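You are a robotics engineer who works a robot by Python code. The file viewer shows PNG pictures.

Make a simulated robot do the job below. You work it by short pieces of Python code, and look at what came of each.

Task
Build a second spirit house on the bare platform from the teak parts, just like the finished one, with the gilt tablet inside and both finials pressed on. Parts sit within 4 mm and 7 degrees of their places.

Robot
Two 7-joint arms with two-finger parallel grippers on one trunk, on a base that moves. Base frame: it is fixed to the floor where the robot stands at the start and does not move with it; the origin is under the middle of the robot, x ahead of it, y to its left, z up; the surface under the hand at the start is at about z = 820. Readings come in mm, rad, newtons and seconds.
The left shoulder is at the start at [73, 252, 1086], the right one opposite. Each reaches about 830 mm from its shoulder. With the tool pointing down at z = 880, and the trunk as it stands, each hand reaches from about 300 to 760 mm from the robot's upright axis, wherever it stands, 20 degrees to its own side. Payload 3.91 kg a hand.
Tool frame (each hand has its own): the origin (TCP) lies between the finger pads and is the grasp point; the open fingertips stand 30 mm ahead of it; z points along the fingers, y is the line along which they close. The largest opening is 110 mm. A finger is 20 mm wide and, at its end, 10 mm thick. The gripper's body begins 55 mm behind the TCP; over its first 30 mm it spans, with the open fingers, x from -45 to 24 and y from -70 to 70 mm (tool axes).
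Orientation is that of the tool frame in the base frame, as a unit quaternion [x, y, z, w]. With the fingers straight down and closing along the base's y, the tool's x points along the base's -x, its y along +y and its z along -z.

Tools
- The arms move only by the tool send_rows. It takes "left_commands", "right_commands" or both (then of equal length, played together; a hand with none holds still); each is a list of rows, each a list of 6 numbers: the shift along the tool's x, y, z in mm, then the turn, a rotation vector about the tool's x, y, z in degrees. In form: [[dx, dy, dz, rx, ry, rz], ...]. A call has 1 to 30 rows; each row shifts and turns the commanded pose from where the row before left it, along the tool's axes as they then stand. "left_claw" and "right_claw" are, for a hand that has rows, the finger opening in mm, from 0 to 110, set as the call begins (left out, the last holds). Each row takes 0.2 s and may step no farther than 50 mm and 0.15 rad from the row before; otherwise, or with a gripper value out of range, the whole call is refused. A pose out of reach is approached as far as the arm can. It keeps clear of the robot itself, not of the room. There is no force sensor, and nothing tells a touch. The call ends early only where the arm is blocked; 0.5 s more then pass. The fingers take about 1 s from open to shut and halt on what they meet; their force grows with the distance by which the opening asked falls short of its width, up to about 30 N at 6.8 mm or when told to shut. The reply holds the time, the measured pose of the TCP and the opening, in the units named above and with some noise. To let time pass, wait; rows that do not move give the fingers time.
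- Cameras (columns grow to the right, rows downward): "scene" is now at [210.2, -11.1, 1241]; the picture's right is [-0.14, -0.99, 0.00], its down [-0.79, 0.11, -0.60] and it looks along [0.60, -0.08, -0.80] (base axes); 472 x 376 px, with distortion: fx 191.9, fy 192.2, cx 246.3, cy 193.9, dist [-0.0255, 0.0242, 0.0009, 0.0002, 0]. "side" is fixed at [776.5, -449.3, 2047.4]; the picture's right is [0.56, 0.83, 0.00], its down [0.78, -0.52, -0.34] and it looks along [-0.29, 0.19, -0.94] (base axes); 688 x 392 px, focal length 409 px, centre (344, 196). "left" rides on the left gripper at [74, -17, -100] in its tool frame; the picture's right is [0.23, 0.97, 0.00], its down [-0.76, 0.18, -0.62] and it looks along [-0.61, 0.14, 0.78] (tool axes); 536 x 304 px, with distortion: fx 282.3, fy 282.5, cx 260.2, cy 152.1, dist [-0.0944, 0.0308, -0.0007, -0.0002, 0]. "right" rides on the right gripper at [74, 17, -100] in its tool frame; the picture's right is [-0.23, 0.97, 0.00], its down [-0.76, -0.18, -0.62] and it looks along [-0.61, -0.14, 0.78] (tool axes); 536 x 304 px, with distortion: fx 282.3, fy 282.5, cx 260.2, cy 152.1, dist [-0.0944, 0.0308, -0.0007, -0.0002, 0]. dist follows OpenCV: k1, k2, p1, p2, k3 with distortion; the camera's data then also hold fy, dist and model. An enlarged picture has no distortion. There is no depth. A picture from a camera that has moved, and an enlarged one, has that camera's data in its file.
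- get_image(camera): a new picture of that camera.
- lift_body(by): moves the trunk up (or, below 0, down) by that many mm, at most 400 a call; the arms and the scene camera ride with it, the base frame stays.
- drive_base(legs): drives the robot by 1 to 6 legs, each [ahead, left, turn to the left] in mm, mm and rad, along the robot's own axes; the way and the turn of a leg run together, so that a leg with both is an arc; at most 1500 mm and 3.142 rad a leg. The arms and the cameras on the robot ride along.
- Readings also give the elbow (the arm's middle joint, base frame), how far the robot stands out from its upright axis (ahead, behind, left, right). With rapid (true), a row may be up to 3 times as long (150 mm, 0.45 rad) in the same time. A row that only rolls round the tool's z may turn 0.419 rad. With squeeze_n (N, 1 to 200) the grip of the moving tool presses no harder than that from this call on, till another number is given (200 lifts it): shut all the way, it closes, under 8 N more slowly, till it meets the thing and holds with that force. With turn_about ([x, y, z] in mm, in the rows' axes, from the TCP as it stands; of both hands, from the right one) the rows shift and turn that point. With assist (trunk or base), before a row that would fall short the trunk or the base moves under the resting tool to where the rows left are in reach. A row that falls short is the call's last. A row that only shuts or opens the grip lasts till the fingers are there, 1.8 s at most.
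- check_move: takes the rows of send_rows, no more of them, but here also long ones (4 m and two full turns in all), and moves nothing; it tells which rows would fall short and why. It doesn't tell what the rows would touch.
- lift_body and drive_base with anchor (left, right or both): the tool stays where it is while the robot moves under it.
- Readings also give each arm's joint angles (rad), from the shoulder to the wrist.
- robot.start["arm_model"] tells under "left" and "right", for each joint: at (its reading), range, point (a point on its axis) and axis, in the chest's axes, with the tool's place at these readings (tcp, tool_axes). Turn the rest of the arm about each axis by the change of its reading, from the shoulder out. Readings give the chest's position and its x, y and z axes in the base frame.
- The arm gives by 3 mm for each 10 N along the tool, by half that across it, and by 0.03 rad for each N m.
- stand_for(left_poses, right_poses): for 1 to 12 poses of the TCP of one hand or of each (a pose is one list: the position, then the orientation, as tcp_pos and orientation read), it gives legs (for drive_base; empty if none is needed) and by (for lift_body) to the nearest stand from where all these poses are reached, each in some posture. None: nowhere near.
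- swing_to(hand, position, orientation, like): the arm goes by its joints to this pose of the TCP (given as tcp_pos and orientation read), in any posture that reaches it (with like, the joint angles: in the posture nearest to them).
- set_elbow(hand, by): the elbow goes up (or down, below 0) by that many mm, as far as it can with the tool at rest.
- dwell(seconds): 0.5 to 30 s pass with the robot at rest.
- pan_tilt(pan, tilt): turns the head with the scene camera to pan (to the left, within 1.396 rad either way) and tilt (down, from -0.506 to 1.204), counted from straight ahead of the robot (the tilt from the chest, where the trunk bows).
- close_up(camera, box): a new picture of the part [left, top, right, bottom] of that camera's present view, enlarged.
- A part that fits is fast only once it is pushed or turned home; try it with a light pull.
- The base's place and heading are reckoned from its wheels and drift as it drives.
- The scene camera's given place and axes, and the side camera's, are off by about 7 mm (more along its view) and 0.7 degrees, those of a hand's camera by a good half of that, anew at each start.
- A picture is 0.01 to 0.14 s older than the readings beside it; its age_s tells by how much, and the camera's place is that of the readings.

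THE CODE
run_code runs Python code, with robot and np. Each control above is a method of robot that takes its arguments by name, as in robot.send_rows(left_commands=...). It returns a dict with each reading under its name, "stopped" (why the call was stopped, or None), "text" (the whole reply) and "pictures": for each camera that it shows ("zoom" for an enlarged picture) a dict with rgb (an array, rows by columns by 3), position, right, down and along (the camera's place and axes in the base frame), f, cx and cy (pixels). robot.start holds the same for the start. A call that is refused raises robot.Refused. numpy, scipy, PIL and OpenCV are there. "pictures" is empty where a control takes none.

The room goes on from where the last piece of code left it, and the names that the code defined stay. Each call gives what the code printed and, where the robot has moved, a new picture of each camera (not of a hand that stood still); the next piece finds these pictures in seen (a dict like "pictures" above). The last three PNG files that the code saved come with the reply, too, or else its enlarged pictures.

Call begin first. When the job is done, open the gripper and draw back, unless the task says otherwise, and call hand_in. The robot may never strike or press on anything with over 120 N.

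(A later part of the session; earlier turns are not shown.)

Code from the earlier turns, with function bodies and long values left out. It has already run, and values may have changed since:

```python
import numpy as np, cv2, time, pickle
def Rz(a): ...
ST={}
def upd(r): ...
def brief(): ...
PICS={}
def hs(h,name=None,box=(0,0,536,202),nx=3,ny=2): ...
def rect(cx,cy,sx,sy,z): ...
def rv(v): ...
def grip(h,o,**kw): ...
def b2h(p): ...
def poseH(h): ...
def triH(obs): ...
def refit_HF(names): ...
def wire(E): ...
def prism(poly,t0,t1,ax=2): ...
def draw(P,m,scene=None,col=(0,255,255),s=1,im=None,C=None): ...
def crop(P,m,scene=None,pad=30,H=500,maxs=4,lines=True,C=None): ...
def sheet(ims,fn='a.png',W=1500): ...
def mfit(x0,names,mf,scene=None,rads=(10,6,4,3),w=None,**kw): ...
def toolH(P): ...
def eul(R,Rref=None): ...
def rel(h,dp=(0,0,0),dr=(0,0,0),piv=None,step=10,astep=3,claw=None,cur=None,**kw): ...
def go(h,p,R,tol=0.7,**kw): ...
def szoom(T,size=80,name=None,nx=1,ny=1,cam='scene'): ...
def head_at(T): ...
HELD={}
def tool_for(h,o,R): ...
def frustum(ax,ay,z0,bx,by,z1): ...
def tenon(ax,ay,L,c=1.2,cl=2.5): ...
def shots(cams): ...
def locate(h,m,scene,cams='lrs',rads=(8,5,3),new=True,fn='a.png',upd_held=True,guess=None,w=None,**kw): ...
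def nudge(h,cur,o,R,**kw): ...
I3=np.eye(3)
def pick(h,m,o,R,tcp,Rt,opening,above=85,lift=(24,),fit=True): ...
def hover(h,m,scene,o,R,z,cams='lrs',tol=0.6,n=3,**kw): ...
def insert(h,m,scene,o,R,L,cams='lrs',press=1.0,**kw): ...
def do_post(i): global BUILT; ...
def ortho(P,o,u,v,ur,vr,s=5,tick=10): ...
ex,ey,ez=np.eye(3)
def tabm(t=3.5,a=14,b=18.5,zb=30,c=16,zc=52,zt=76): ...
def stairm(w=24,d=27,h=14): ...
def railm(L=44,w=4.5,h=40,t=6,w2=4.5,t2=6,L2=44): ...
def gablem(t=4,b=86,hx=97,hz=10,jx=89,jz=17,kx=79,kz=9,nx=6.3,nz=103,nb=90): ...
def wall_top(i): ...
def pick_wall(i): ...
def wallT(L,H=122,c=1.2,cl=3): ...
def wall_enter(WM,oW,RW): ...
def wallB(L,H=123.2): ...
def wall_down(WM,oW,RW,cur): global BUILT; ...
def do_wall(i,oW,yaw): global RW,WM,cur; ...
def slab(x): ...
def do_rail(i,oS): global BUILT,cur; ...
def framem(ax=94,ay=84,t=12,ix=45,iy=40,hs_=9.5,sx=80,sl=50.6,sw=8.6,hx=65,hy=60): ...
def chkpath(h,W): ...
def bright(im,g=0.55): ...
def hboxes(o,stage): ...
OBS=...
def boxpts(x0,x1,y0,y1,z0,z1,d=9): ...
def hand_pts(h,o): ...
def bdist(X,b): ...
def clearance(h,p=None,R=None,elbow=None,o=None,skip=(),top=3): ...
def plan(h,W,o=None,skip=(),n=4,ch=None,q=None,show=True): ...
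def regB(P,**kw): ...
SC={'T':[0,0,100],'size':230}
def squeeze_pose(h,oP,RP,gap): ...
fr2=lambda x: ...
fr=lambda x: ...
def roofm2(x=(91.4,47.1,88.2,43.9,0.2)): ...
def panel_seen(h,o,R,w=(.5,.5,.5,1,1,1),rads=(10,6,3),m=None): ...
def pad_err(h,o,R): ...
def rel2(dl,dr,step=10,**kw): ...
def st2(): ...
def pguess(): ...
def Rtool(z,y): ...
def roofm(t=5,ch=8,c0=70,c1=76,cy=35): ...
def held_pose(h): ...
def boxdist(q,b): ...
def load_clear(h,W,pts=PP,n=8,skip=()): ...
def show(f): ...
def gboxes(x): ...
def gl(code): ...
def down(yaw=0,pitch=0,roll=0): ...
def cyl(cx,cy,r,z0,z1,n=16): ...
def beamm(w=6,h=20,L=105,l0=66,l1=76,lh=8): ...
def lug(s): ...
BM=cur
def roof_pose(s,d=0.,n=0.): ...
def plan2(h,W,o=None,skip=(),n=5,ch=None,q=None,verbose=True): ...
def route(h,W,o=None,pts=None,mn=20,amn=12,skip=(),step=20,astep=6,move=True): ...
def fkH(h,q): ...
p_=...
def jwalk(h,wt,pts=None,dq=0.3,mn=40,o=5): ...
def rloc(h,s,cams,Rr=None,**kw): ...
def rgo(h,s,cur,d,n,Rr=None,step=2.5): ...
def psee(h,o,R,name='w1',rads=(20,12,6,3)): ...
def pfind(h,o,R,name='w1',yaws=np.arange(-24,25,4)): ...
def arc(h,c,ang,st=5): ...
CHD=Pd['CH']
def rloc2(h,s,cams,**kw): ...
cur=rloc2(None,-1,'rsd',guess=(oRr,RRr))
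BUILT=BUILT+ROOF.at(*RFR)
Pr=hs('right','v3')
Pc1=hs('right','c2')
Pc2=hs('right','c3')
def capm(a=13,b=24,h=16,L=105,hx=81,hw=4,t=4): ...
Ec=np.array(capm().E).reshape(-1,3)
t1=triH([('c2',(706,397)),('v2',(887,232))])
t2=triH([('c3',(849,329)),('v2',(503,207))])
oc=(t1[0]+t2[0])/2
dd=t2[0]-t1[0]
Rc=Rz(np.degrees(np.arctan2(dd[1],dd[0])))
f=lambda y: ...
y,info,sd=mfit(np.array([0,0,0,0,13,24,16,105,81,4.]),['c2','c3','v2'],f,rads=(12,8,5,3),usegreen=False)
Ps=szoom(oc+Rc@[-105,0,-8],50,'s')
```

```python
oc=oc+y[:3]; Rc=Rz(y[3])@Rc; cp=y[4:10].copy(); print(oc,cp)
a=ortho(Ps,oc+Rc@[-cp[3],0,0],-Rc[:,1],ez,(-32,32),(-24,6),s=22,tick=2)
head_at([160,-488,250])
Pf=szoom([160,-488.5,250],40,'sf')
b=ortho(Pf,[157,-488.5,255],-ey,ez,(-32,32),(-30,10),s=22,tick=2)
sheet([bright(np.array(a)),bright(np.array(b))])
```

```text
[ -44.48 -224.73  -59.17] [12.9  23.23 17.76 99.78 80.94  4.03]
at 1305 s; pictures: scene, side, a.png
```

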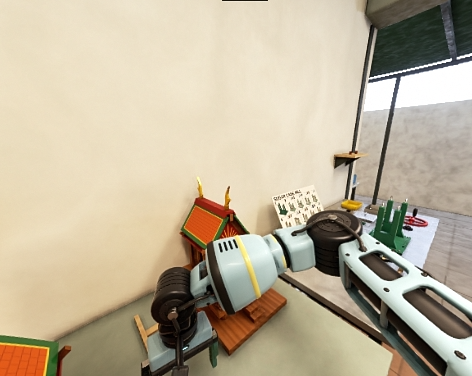

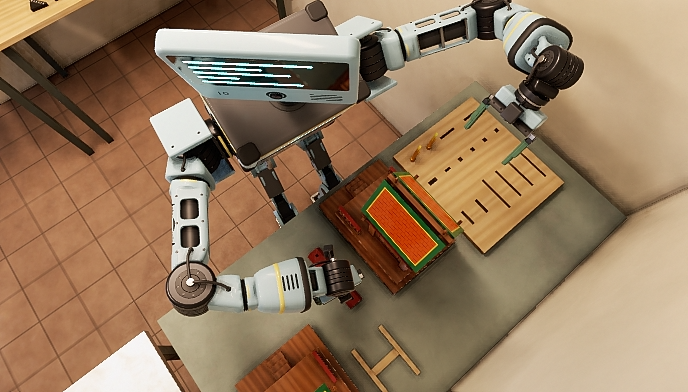

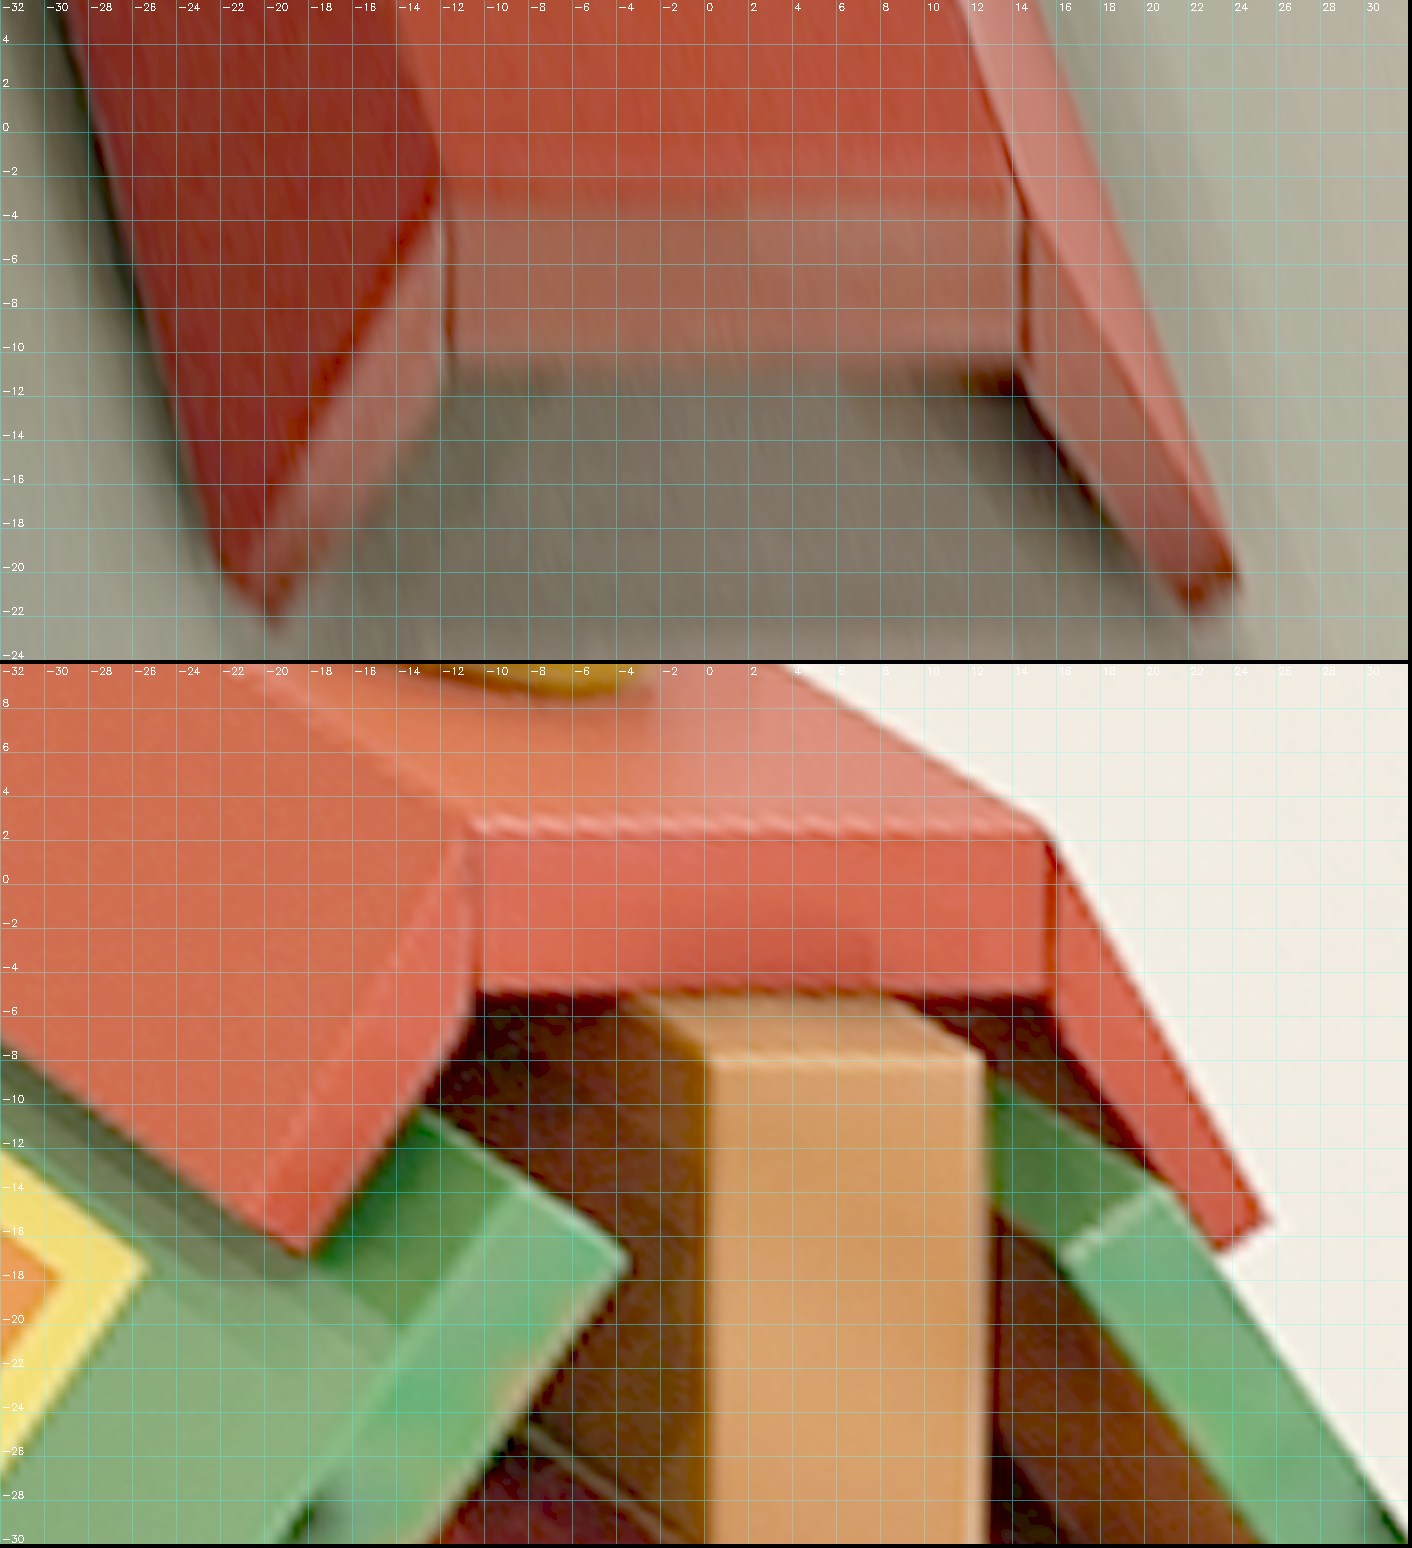

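```python
def capm(a=13,b=23.2,h=17.8,L=100,hx=81,hw=4,t=7.4):
    poly=[(-a,0),(-b,-h),(-b+2.2,-h-1.6),(-a,-t-1),(-a,-t),(a,-t),(a,-t-1),(b-2.2,-h-1.6),(b,-h),(a,0)]
    return prism(poly,-L,L,0)+wire(rect(hx,0,2*hw,2*hw,0.05)+rect(-hx,0,2*hw,2*hw,0.05))
CAP=capm()
head_at([0,-120,120])
yc=eul(Rc)[2]; Rt=down(-180+yc)
route('right',[(np.array([-30,-240,60.]),down(-90)),(oc+[0,0,70],Rt)],o=66,astep=8)
go('right',oc+[0,0,40],Rt,claw=62)
P=hs('right','c4')
y,info,sd=mfit(np.zeros(4),[P],lambda y:CAP.at(oc+y[:3],Rz(y[3])@Rc),rads=(8,5,3),usegreen=False,w=(.3,.3,.3,.3)); print(y,info,sd)
oc2=oc+y[:3]; Rc2=Rz(y[3])@Rc; Rt=down(-180+eul(Rc2)[2])
print(go('right',np.array([oc2[0],oc2[1],-42]),Rt,step=6))
for k in range(7):
    rel('right',[0,0,-1],step=1); zs=[]
    for j in range(2): upd(robot.dwell(seconds=0.5)); zs.append(poseH('right')[0][2])
    print(-43-k,np.round(np.mean(zs),2))
    if np.mean(zs)>-43-k+1.6: break
P=hs('right','c5')
y,info,sd=mfit(np.zeros(4),[P],lambda y:CAP.at(oc2+y[:3],Rz(y[3])@Rc2),rads=(8,5,3),usegreen=False,w=(.3,.3,.3,.3)); print(y,info,sd,oc2+y[:3],toolH(P)[0])
sheet([draw(P,CAP.at(oc2+y[:3],Rz(y[3])@Rc2))])
```

```text
[ -30. -240.   60.] err 0.0 q [ 2.27  0.55 -1.9   1.89 -1.42  1.32 -0.4 ] elb [-174. -504.  321.] [(42, 'camera', 'roofR'), (45, 'camera', 'mine')]
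[ -44.48 -224.73   10.83] err 0.0 q [ 2.24  0.49 -2.01  1.92 -1.49  1.2   1.24] elb [-162. -488.  310.] [(33, 'finger', 'cap'), (48, 'camera', 'roofR')]
[-0.01  0.72  0.25  0.07] [(84, 0.28, 0.81)] [1.67 0.03 0.15 0.03]
(array([ 0.28,  0.27, -0.38]), array([-0.17,  0.14, -0.  ]))
-43 -43.26
-44 -42.71
-45 -44.16
-46 -44.16
[ 0.01 -1.01  0.33  0.07] [(70, 0.29, 0.63)] [1.67 0.03 0.12 0.03] [ -44.49 -225.02  -58.59] [ -44.69 -223.6   -44.14]
at 1323 s; pictures: scene, right, side, a.png
```

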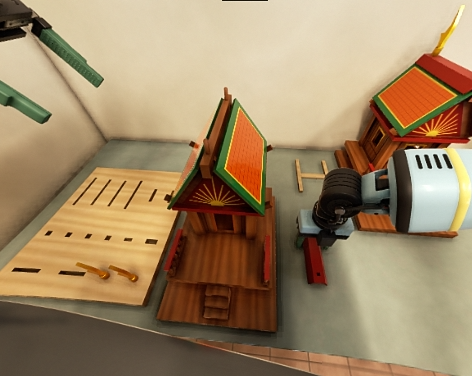

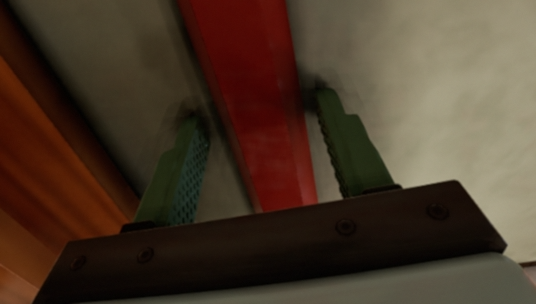

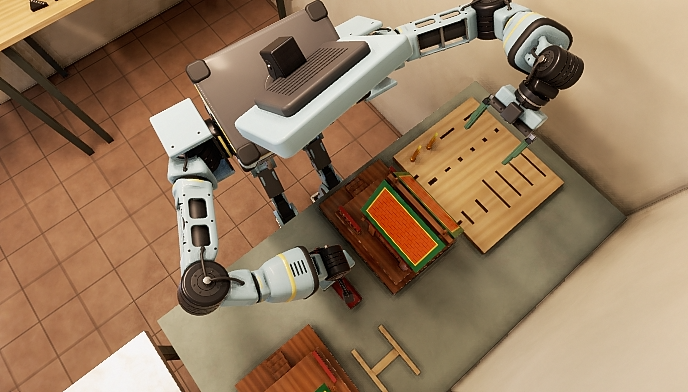

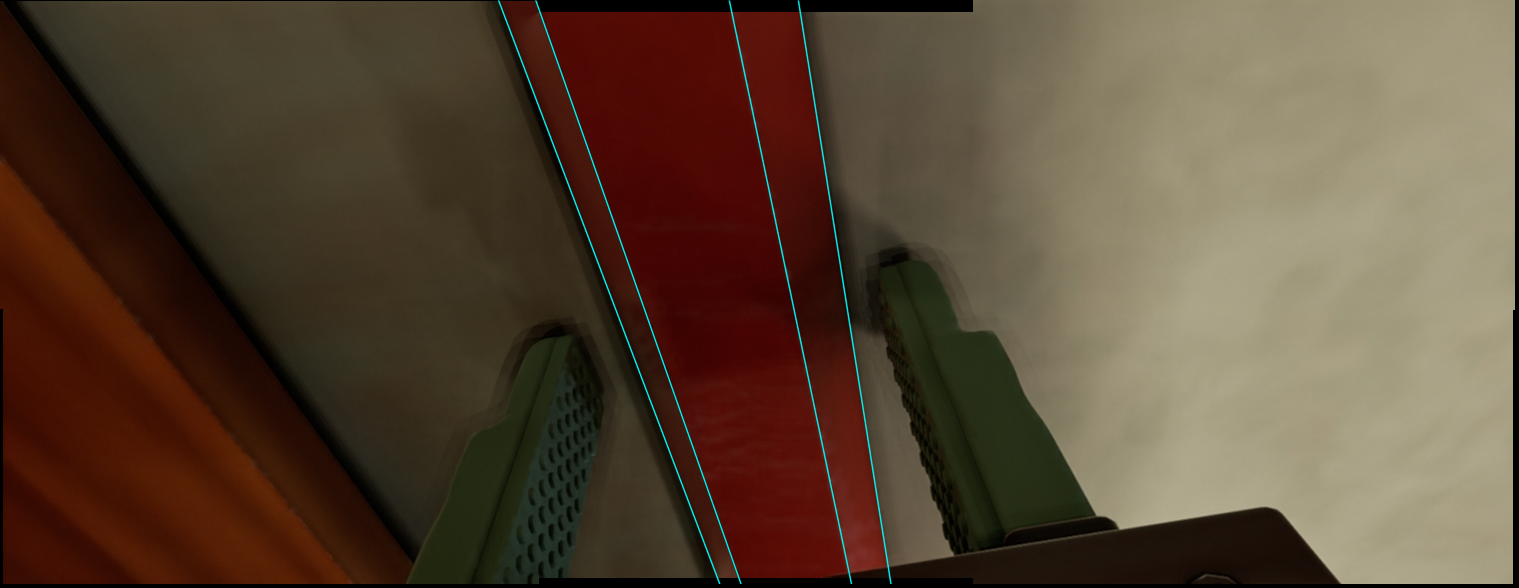

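```python
rel('right',[0,-1.0,0],step=1)
for k in range(4):
    rel('right',[0,0,-1],step=1); zs=[]
    for j in range(2): upd(robot.dwell(seconds=0.5)); zs.append(poseH('right')[0])
    print(-47-k,np.round(np.mean(zs,0),2))
    if np.mean(zs,0)[2]>-47-k+2.6: break
P=hs('right','c5')
y,info,sd=mfit(np.zeros(4),[P],lambda y:CAP.at(oc2+y[:3],Rz(y[3])@Rc2),rads=(8,5,3),usegreen=False,w=(.3,.3,.3,.3)); print(y,info,sd,oc2+y[:3],toolH(P)[0])
sheet([draw(P,CAP.at(oc2+y[:3],Rz(y[3])@Rc2))])
```

```text
-47 [ -43.96 -223.92  -45.66]
-48 [ -44.92 -224.48  -46.56]
-49 [ -44.43 -224.18  -47.66]
-50 [ -44.88 -224.13  -47.76]
[-0.   -0.49 -0.38  0.01] [(68, 0.37, 0.6)] [1.67 0.03 0.12 0.04] [ -44.49 -224.5   -59.3 ] [ -44.5  -223.89  -48.21]
at 1329 s; pictures: scene, right, side, a.png
```

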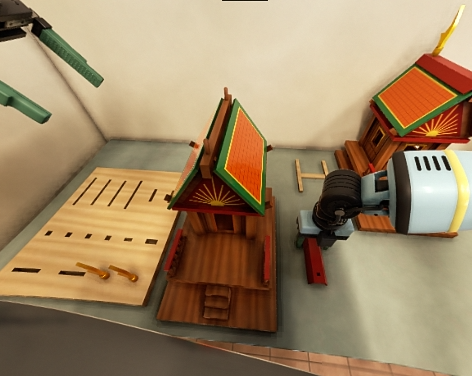

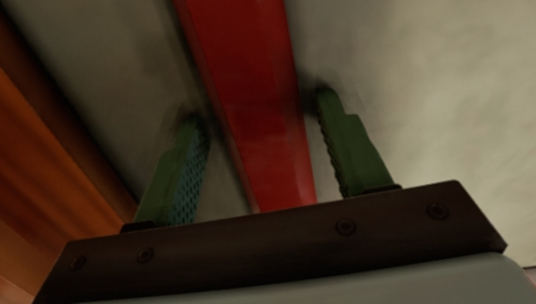

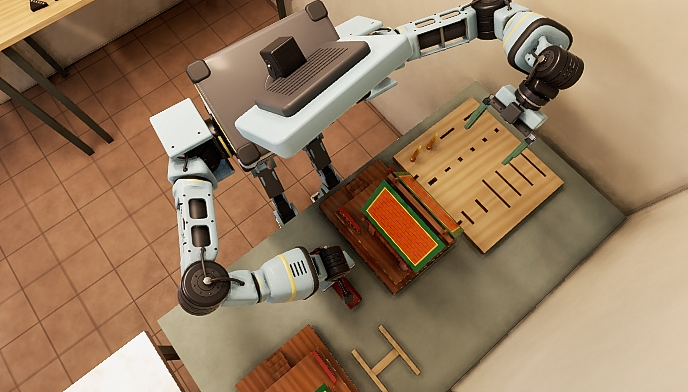

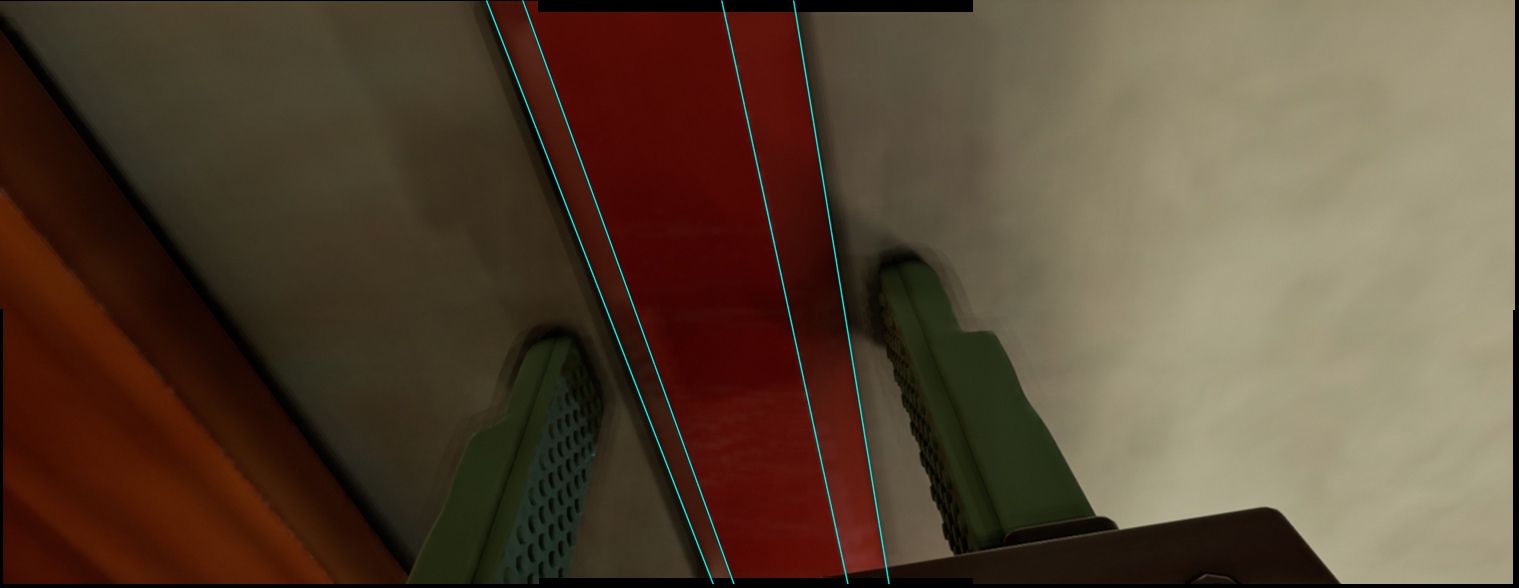

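```python
rel('right',[0,0,-0.8],step=1); upd(robot.dwell(seconds=0.5)); print(poseH('right')[0])
grip('right',0,squeeze_n=15); upd(robot.dwell(seconds=1.0)); print(ST['right_opening'],poseH('right')[0])
HELD['right']=(np.array([0,0,11.1]),down(-180).T)
rel('right',[0,0,13],step=1.5); 
for k in range(3):
    upd(robot.dwell(seconds=0.5 if k==0 else 6))
    P=hs('right','c5'); a,B=toolH(P); o_=a+B@HELD['right'][0]; R_=B@HELD['right'][1]
    y,info,sd=mfit(np.zeros(6),[P],lambda y:CAP.at(o_+y[:3],rv(y[3:])@R_),rads=(8,5,3),usegreen=False,w=(1,.3,.3,.3,.3,.3)); print(ST['right_opening'],y,info)
Ps=szoom(o_,130,'s',2,2)
sheet([draw(P,CAP.at(o_+y[:3],rv(y[3:])@R_)),Ps['rgb']])
```

```text
[ -44.88 -224.13  -47.76]
45.5 [ -45.47 -222.97  -48.16]
45.5 [-0.    0.22  0.59 -0.39 -0.   -0.23] [(67, 0.14, 0.9)]
45.5 [-0.    0.21  0.6  -0.36 -0.02 -0.23] [(60, 0.11, 0.87)]
45.5 [-0.    0.21  0.59 -0.36 -0.01 -0.21] [(65, 0.1, 0.91)]
at 1347 s; pictures: scene, right, side, a.png
```

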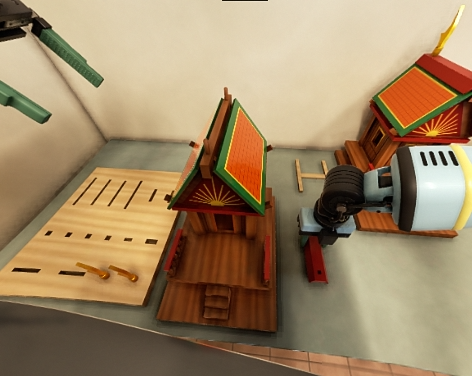

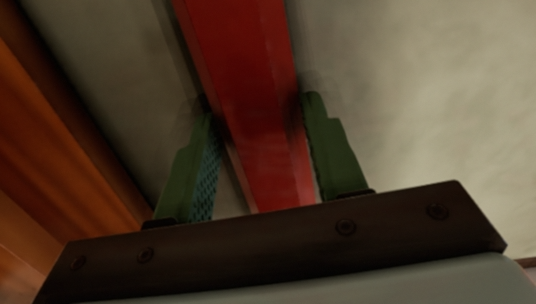

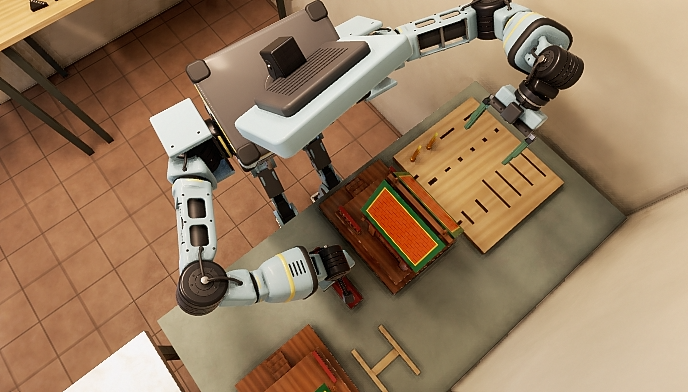

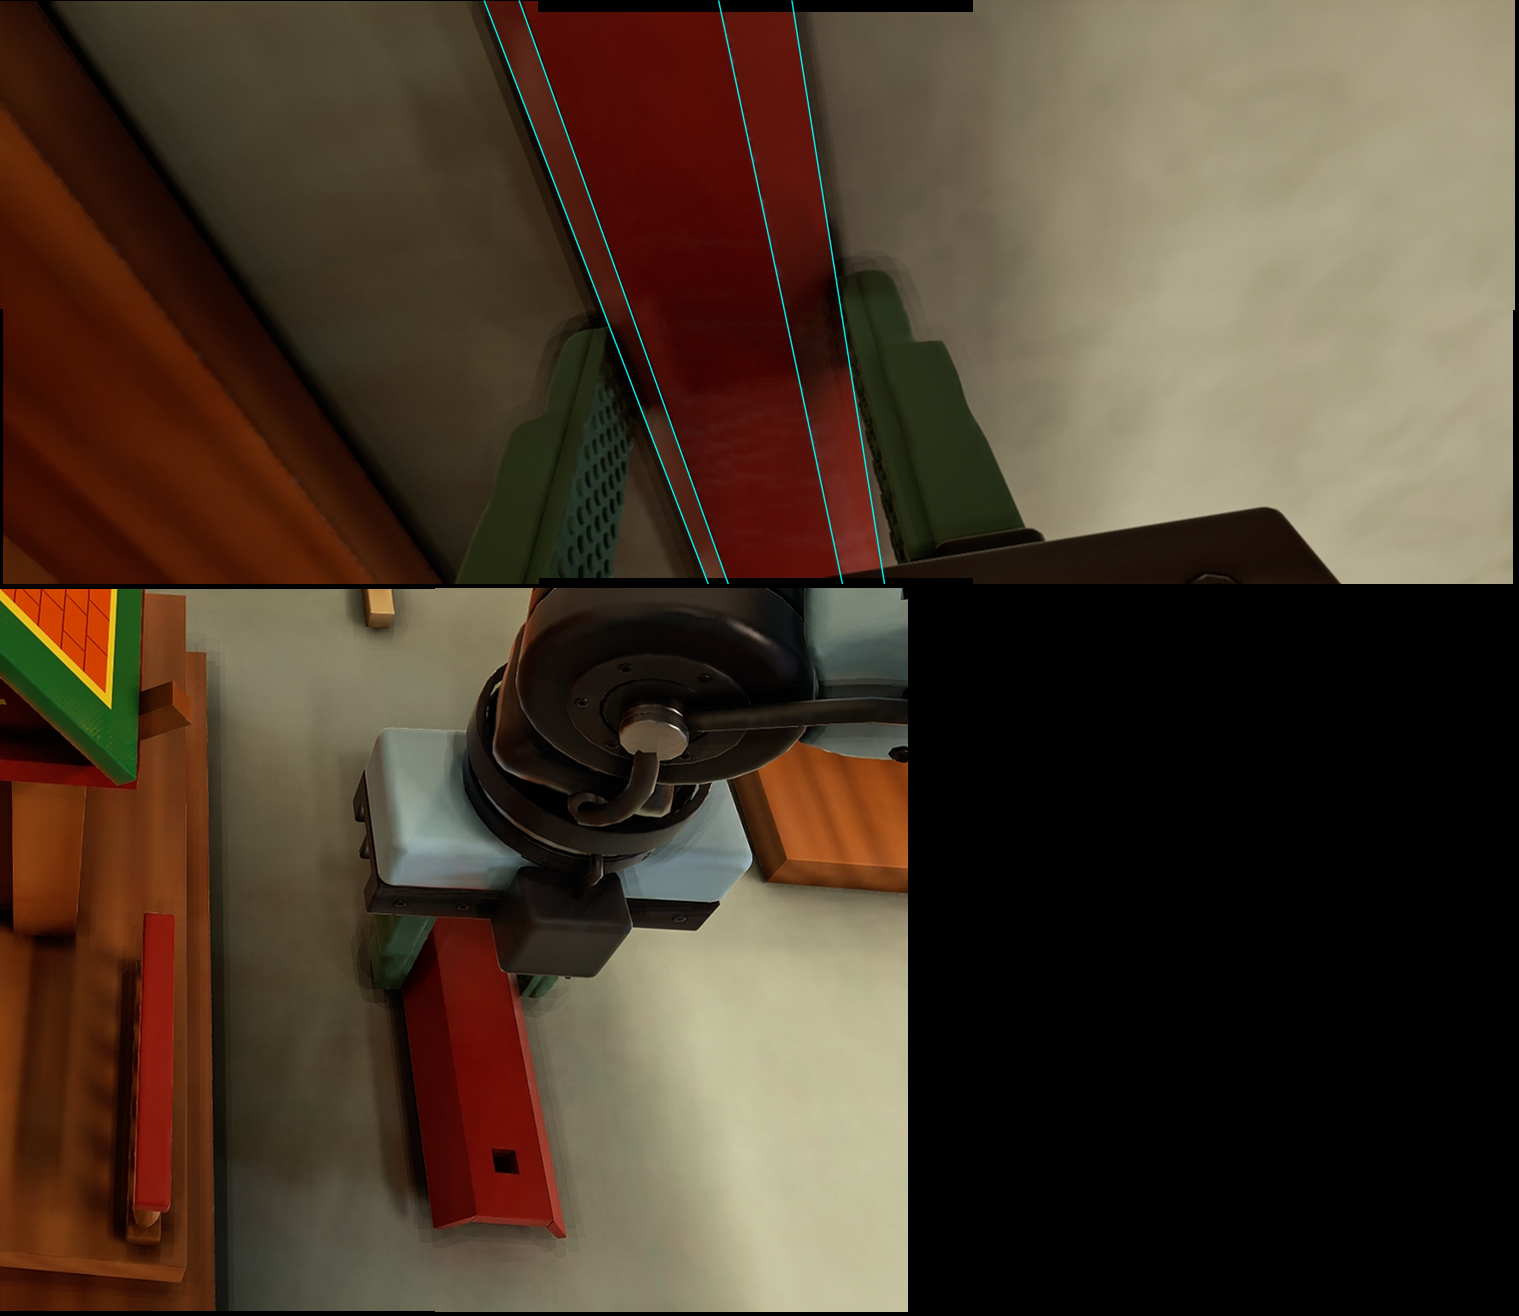

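```python
del OBS['cap']
HELD['right']=(np.array([0,0,10.6]),down(-180).T)
route('left',[(np.array([-10,230,330.]),down(270,48))],o=110)
oC=np.array([BM[0][0],BM[0][1],BM[0][2]+7.4]); print(oC)
CP_=np.array([[x,yy,z] for x in np.linspace(-100,100,11) for yy,z in ((-23,-19.4),(23,-19.4),(0,-7.4))])
pT,BT=tool_for('right',oC+[0,0,50],I3)
pa,Ra=poseH('right')
route('right',[(np.array([-40,-225,100.]),BT),(np.array([-15,-190,pT[2]]),BT),(pT,BT)],o=46,pts=CP_,step=12,mn=12,amn=10)
head_at([0,0,250]); SC.update(T=[-30,0,265],size=150)
def cloc(h,m,cams,**kw):
    shots(''.join(c for c in cams if c in 'lrs'))
    if 'd' in cams:
        Q=szoom([0,-30,150],190,'d',2,2,cam='side'); Q['cws']=0.02; Q['CH']=CHD
    return locate(h,m,BUILT,cams,new=False,usegreen=False,fn=None,**kw)
p_,B_=tool_for('right',oC+[0,0,28],I3); go('right',p_,B_,step=6,tol=1.0)
cur=cloc('right',CAP,'lrs'); print(cur[0]-oC)
sheet([crop(k,CAP.at(*cur),BUILT,H=480,pad=40) for k in 'lrs'])
```

```text
[-10. 230. 330.] err 0.0 q [ 2.57  1.32 -1.62  1.68 -0.66  1.54  2.26] elb [-260.  482.  313.] [(70, 'forearm', 'wall'), (174, 'finger', 'roofL')]
[  0.31  -0.09 257.97]
[ -40. -225.  100.] err 0.0 q [ 2.38  0.52 -1.91  1.91 -1.31  1.33  1.19] elb [-178. -493.  355.] [(34, 'finger', 'table'), (47, 'body', 'mine')]
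[ -15.   -190.    318.57] err 0.0 q [ 2.65  0.34 -1.69  1.46 -0.99  1.73  1.02] elb [-194. -433.  444.] [(64, 'body', 'g_front'), (67, 'body', 'roofR')]
[  0.31  -0.09 318.57] err 0.0 q [ 2.62 -0.24 -1.67  0.87 -0.96  1.76  1.03] elb [-174. -243.  433.] [(17, 'finger', 'ridge'), (42, 'finger', 'roofL')]
Traceback (most recent call last):
  File "code180", line 8, in <module>
    route('right',[(np.array([-40,-225,100.]),BT),(np.array([-15,-190,pT[2]]),BT),(pT,BT)],o=46,pts=CP_,step=12,mn=12,amn=10)
    ~~~~~^^^^^^^^^^^^^^^^^^^^^^^^^^^^^^^^^^^^^^^^^^^^^^^^^^^^^^^^^^^^^^^^^^^^^^^^^^^^^^^^^^^^^^^^^^^^^^^^^^^^^^^^^^^^^^^^^^^^
  File "code143", line 19, in route
    if 'every row' not in str(c): raise RuntimeError(str(c))
                                  ^^^^^^^^^^^^^^^^^^^^^^^^^^
RuntimeError: right hand would fall short: row 4 (row 4: the arm would meet the robot's body; short by 21.0 mm and 0.0 rad; the last pose is in reach with the trunk moved by 100.0 mm; with assist the robot looks for a place from which the rows are in reach)
at 1348 s; pictures: scene, left, side
```

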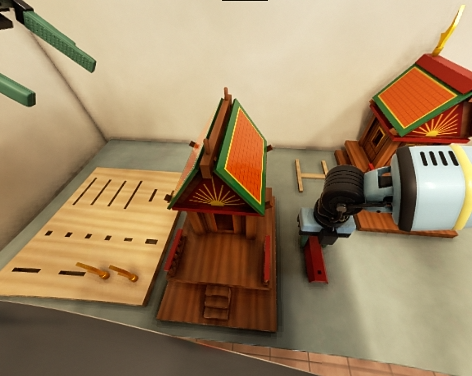

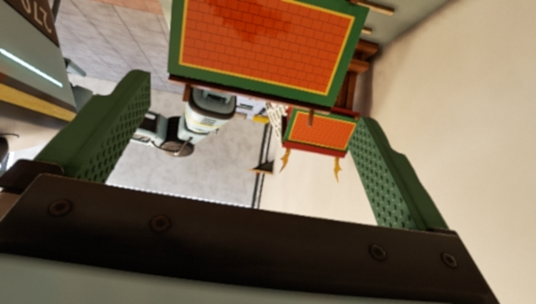

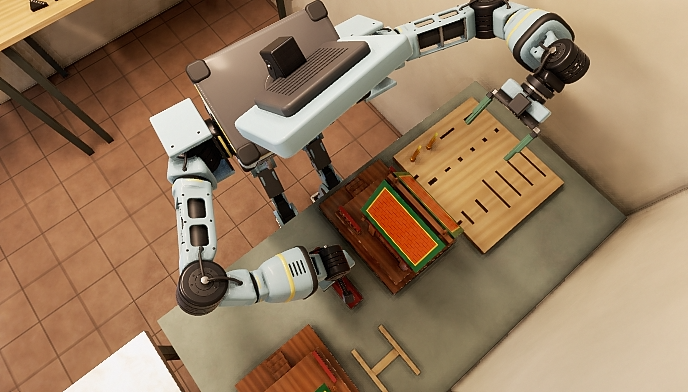

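```python
route('right',[(np.array([-40,-225,60.]),BT)],o=46,pts=CP_,step=10,mn=10,amn=10)
r=upd(robot.lift_body(by=95)); print(r['stopped']); brief()
print(poseH('left')[0],poseH('right')[0],b2h(ST['chest position']),ST['right_opening'])
W=[(np.array([-15,-190,pT[2]]),BT),(pT,BT),(pT-[0,0,52],BT)]
plan2('right',W,o=46); print(chkpath('right',W))
P=hs('right','c5'); sheet([draw(P,CAP.at(*held_pose('right')))])
```

```text
[ -40. -225.   60.] err 0.0 q [ 2.32  0.51 -1.96  1.92 -1.39  1.27  1.21] elb [-171. -491.  336.] [(26, 'finger', 'table'), (47, 'body', 'mine')]
  load [ -40. -225.   60.] (19, 'table', 0.12)
None
left [ 584.8   84.9 1319.6] z [ 0.07 -0.74 -0.67] y [ 1.    0.09 -0.  ] open 109.9 q [ 1.8   1.16 -1.07  1.5  -0.84  1.66  2.28] elb [318.8, 291.2, 1282.7]
right [ 598.1 -368.9 1050.1] z [-0.  0. -1.] y [ 0.09 -1.   -0.  ] open 45.5 q [ 1.76  0.5  -1.67  1.7  -1.54  1.49  1.09] elb [457.0, -641.9, 1266.1]
base [145.7, -252.2, -0.01] chest [135.6, -253.1, 1257.6] [0.9886, -0.0147, -0.1502] trunk [-508.0, 6.0]
[ -9.25 228.84 422.04] [ -39.66 -224.13  152.54] [-488.88  -64.39  360.04] 45.5
[ -15.   -190.    318.57] err 0.0 q [ 2.    0.33 -1.52  1.44 -1.32  1.74  1.02] elb [-197. -432.  449.] [(89, 'finger', 'g_front'), (91, 'finger', 'roofR')]
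[  0.31  -0.09 318.57] err 0.0 q [ 2.02 -0.25 -1.53  0.84 -1.33  1.74  1.01] elb [-186. -239.  451.] [(17, 'finger', 'ridge'), (42, 'finger', 'roofL')]
[  0.31  -0.09 266.57] err 0.0 q [ 1.94 -0.22 -1.58  0.94 -1.37  1.65  1.05] elb [-177. -251.  425.] [(0, 'finger', 'roofL'), (0, 'finger', 'roofR')]
every row is in reach
at 1352 s; pictures: scene, right, left, side, a.png
```

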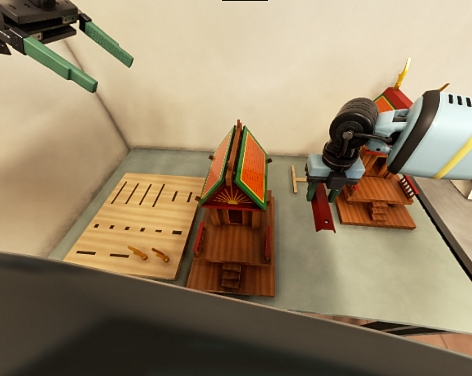

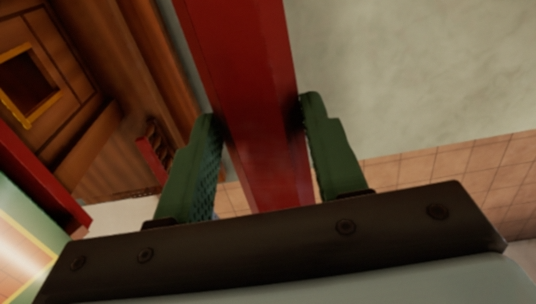

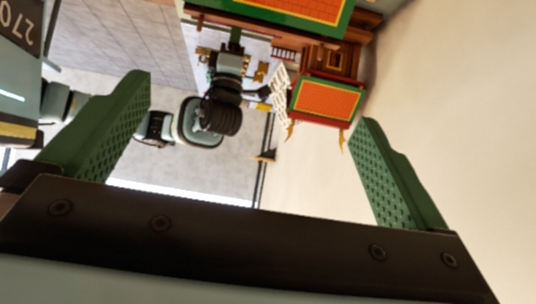

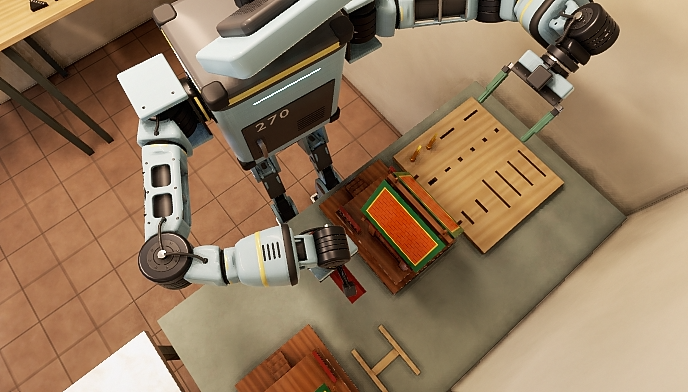

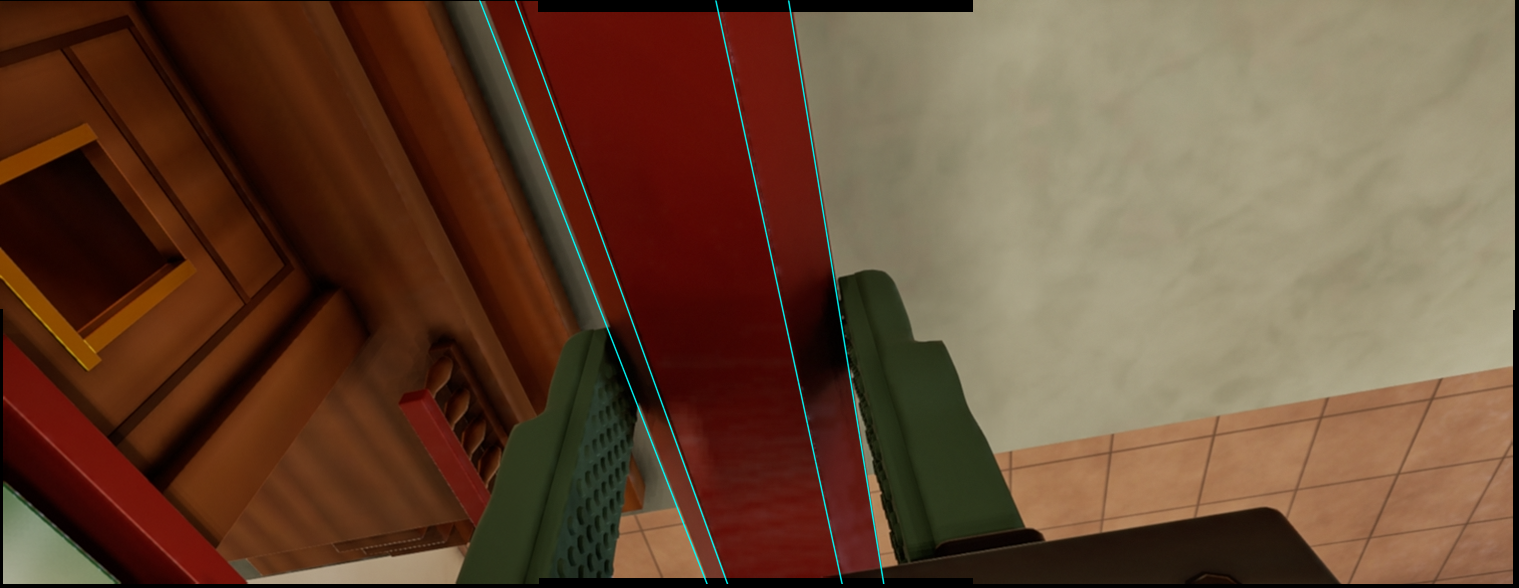

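```python
route('left',[(np.array([-10,230,320.]),down(270,45))],o=110)
P=hs('left','v1'); print(regB(P))
route('right',W[:2],o=46,pts=CP_,step=12,mn=12,amn=10)
head_at([0,0,250]); SC.update(T=[-30,0,265],size=150)
def cloc(h,m,cams,**kw):
    shots(''.join(c for c in cams if c in 'lrs'))
    if 'd' in cams:
        Q=szoom([0,-30,150],190,'d',2,2,cam='side'); Q['cws']=0.02; Q['CH']=CHD
    return locate(h,m,BUILT,cams,new=False,usegreen=False,fn=None,**kw)
p_,B_=tool_for('right',oC+[0,0,30],I3); go('right',p_,B_,step=6,tol=1.0)
cur=cloc('right',CAP,'lrs'); print(cur[0]-oC)
sheet([draw(PICS['l'],CAP.at(*cur)+BUILT)]+[crop(k,CAP.at(*cur),BUILT,H=480,pad=40) for k in 'rs'])
```

```text
[-10. 230. 320.] err 0.0 q [ 1.61  1.26 -1.14  1.66 -0.9   1.48  2.15] elb [-280.  477.  356.] [(75, 'forearm', 'wall'), (177, 'finger', 'roofL')]
(array([-1.23, -3.1 ,  2.15,  0.35,  0.03,  0.13]), [(177, 0.19, 0.86)])
[ -15.   -190.    318.57] err 0.0 q [ 2.    0.33 -1.52  1.44 -1.32  1.74  1.02] elb [-198. -431.  449.] [(90, 'finger', 'g_front'), (92, 'finger', 'roofR')]
[  0.31  -0.09 318.57] err 0.0 q [ 2.02 -0.25 -1.53  0.84 -1.33  1.73  1.  ] elb [-187. -239.  451.] [(17, 'finger', 'ridge'), (42, 'finger', 'roofL')]
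  load [ -15.   -190.    318.57] (96, 'g_front', 0.25)
  load [  0.31  -0.09 318.57] (17, 'ridge', 0.88)
   in-hand change [ 0.52 -0.21  0.09] [-0.25 -0.36  0.09]
   part [ -0.18  -0.55 287.95] rot [-0.48 -0.46  0.09] sd 0.08 [(569, 0.33, 0.85), (288, 0.29, 0.8), (996, 0.36, 0.78)]
[-0.49 -0.46 29.98]
at 1366 s; pictures: scene, right, left, side, a.png
```

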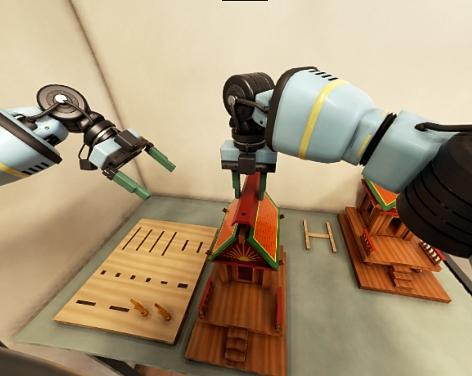

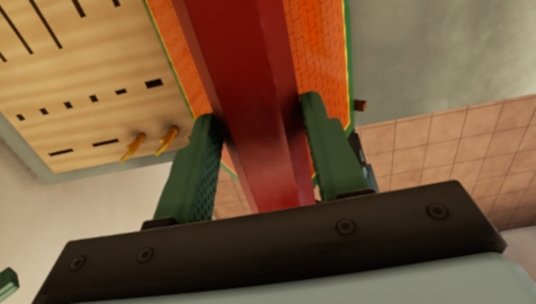

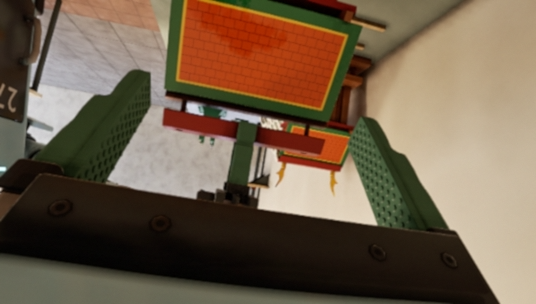

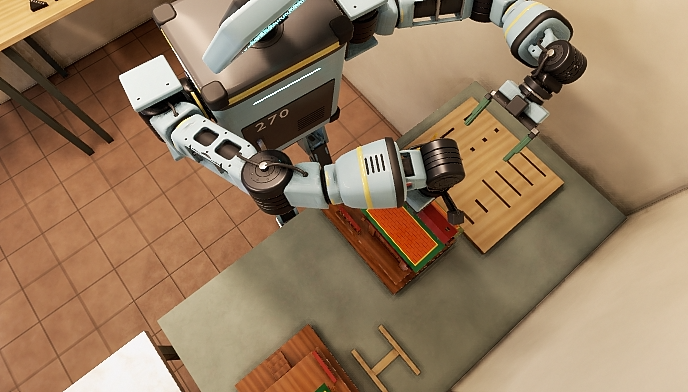

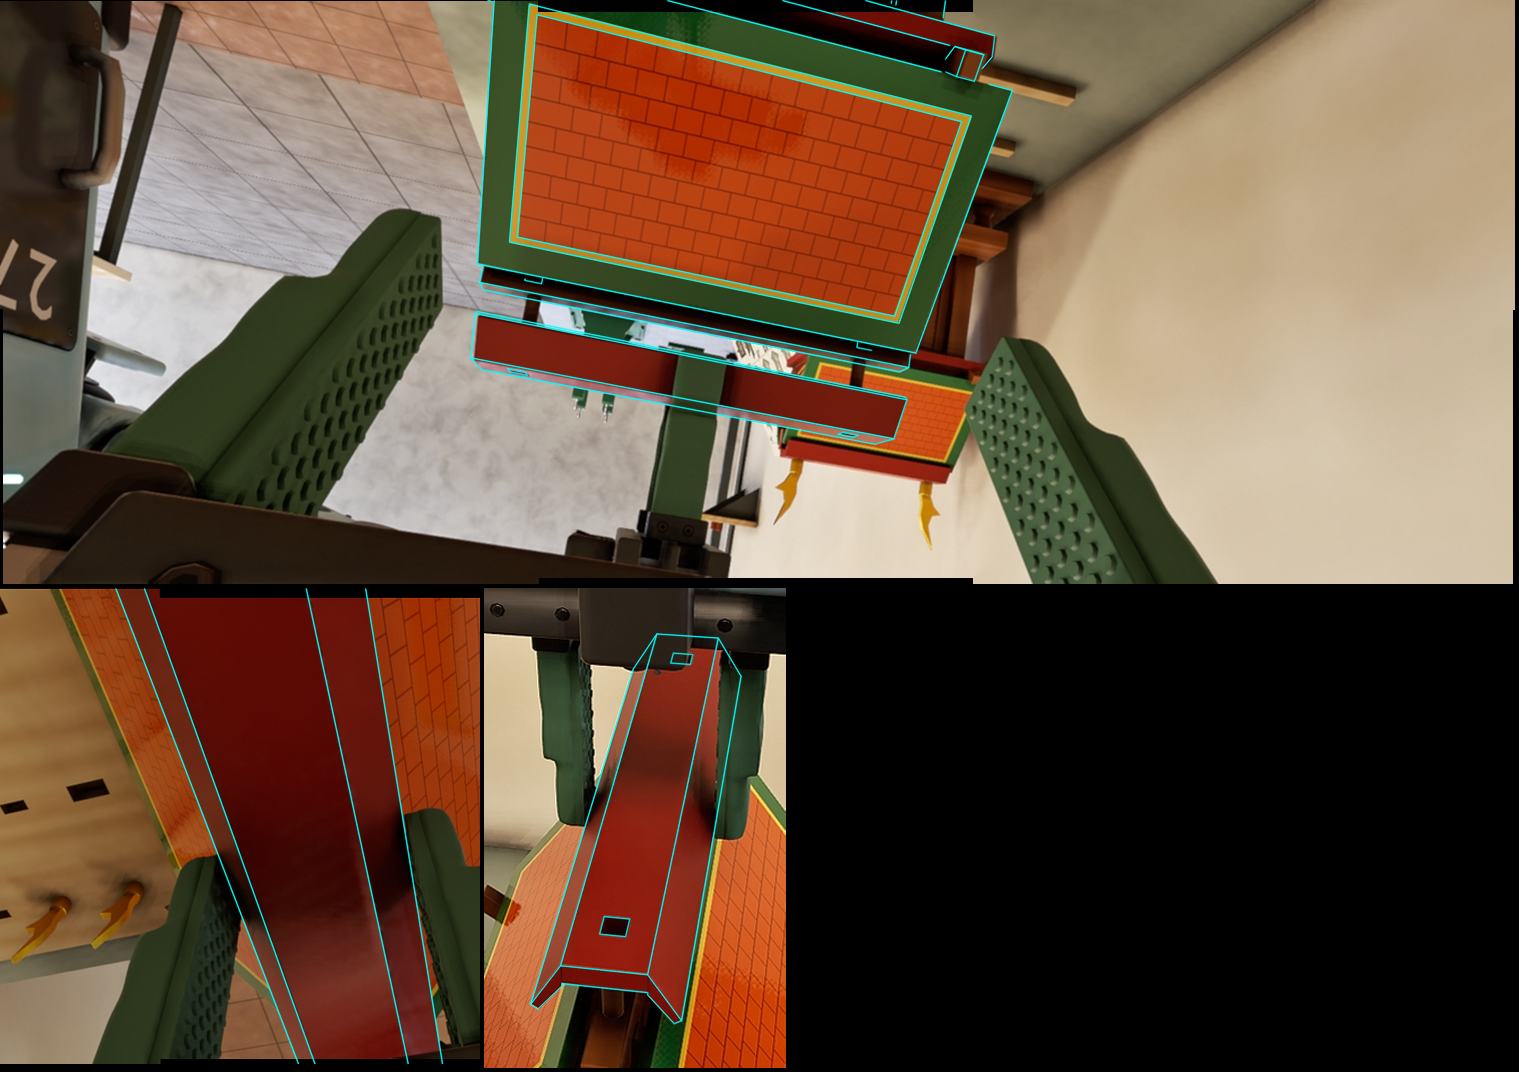

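```python
a=ortho(PICS['l'],[0,0,0],ex,ez,(-92,-70),(245,272),s=20,tick=2); b=ortho(PICS['l'],[0,0,0],ex,ez,(70,92),(245,272),s=20,tick=2)
c=ortho(PICS['s'],[-80.7,0,0],-ey,ez,(-11,11),(245,272),s=20,tick=2)
for k in range(3):
    nudge('right',cur,oC+[0,0,24.5],I3,step=2); cur=cloc('right',CAP,'lrs'); e=cur[0]-oC; print(e)
    if np.linalg.norm(e[:2])<0.6 and abs(eul(cur[1])[2])<0.25: break
sheet([bright(np.array(x),0.5) for x in (a,b,c)])
```

```text
in-hand change [-0.49  0.02 -0.05] [-0.02  0.02  0.02]
   part [ -0.1   -1.1  282.08] rot [ 0.42  0.05 -0.27] sd 0.1 [(567, 0.33, 0.85), (292, 0.26, 0.78), (980, 0.37, 0.75)]
[-0.41 -1.02 24.11]
   in-hand change [ 0.67 -0.01  0.01] [-0.01 -0.08 -0.02]
   part [ -0.13   0.63 282.86] rot [-0.22  0.47  0.26] sd 0.09 [(569, 0.34, 0.85), (291, 0.26, 0.82), (991, 0.35, 0.77)]
[-0.43  0.71 24.89]
   in-hand change [-0.46  0.04 -0.24] [ 0.11 -0.25 -0.02]
   part [  0.42  -0.93 282.11] rot [ 0.01  0.14 -0.21] sd 0.12 [(564, 0.28, 0.9), (287, 0.27, 0.79), (987, 0.38, 0.76)]
[ 0.11 -0.84 24.14]
at 1368 s; pictures: scene, right, side, a.png
```

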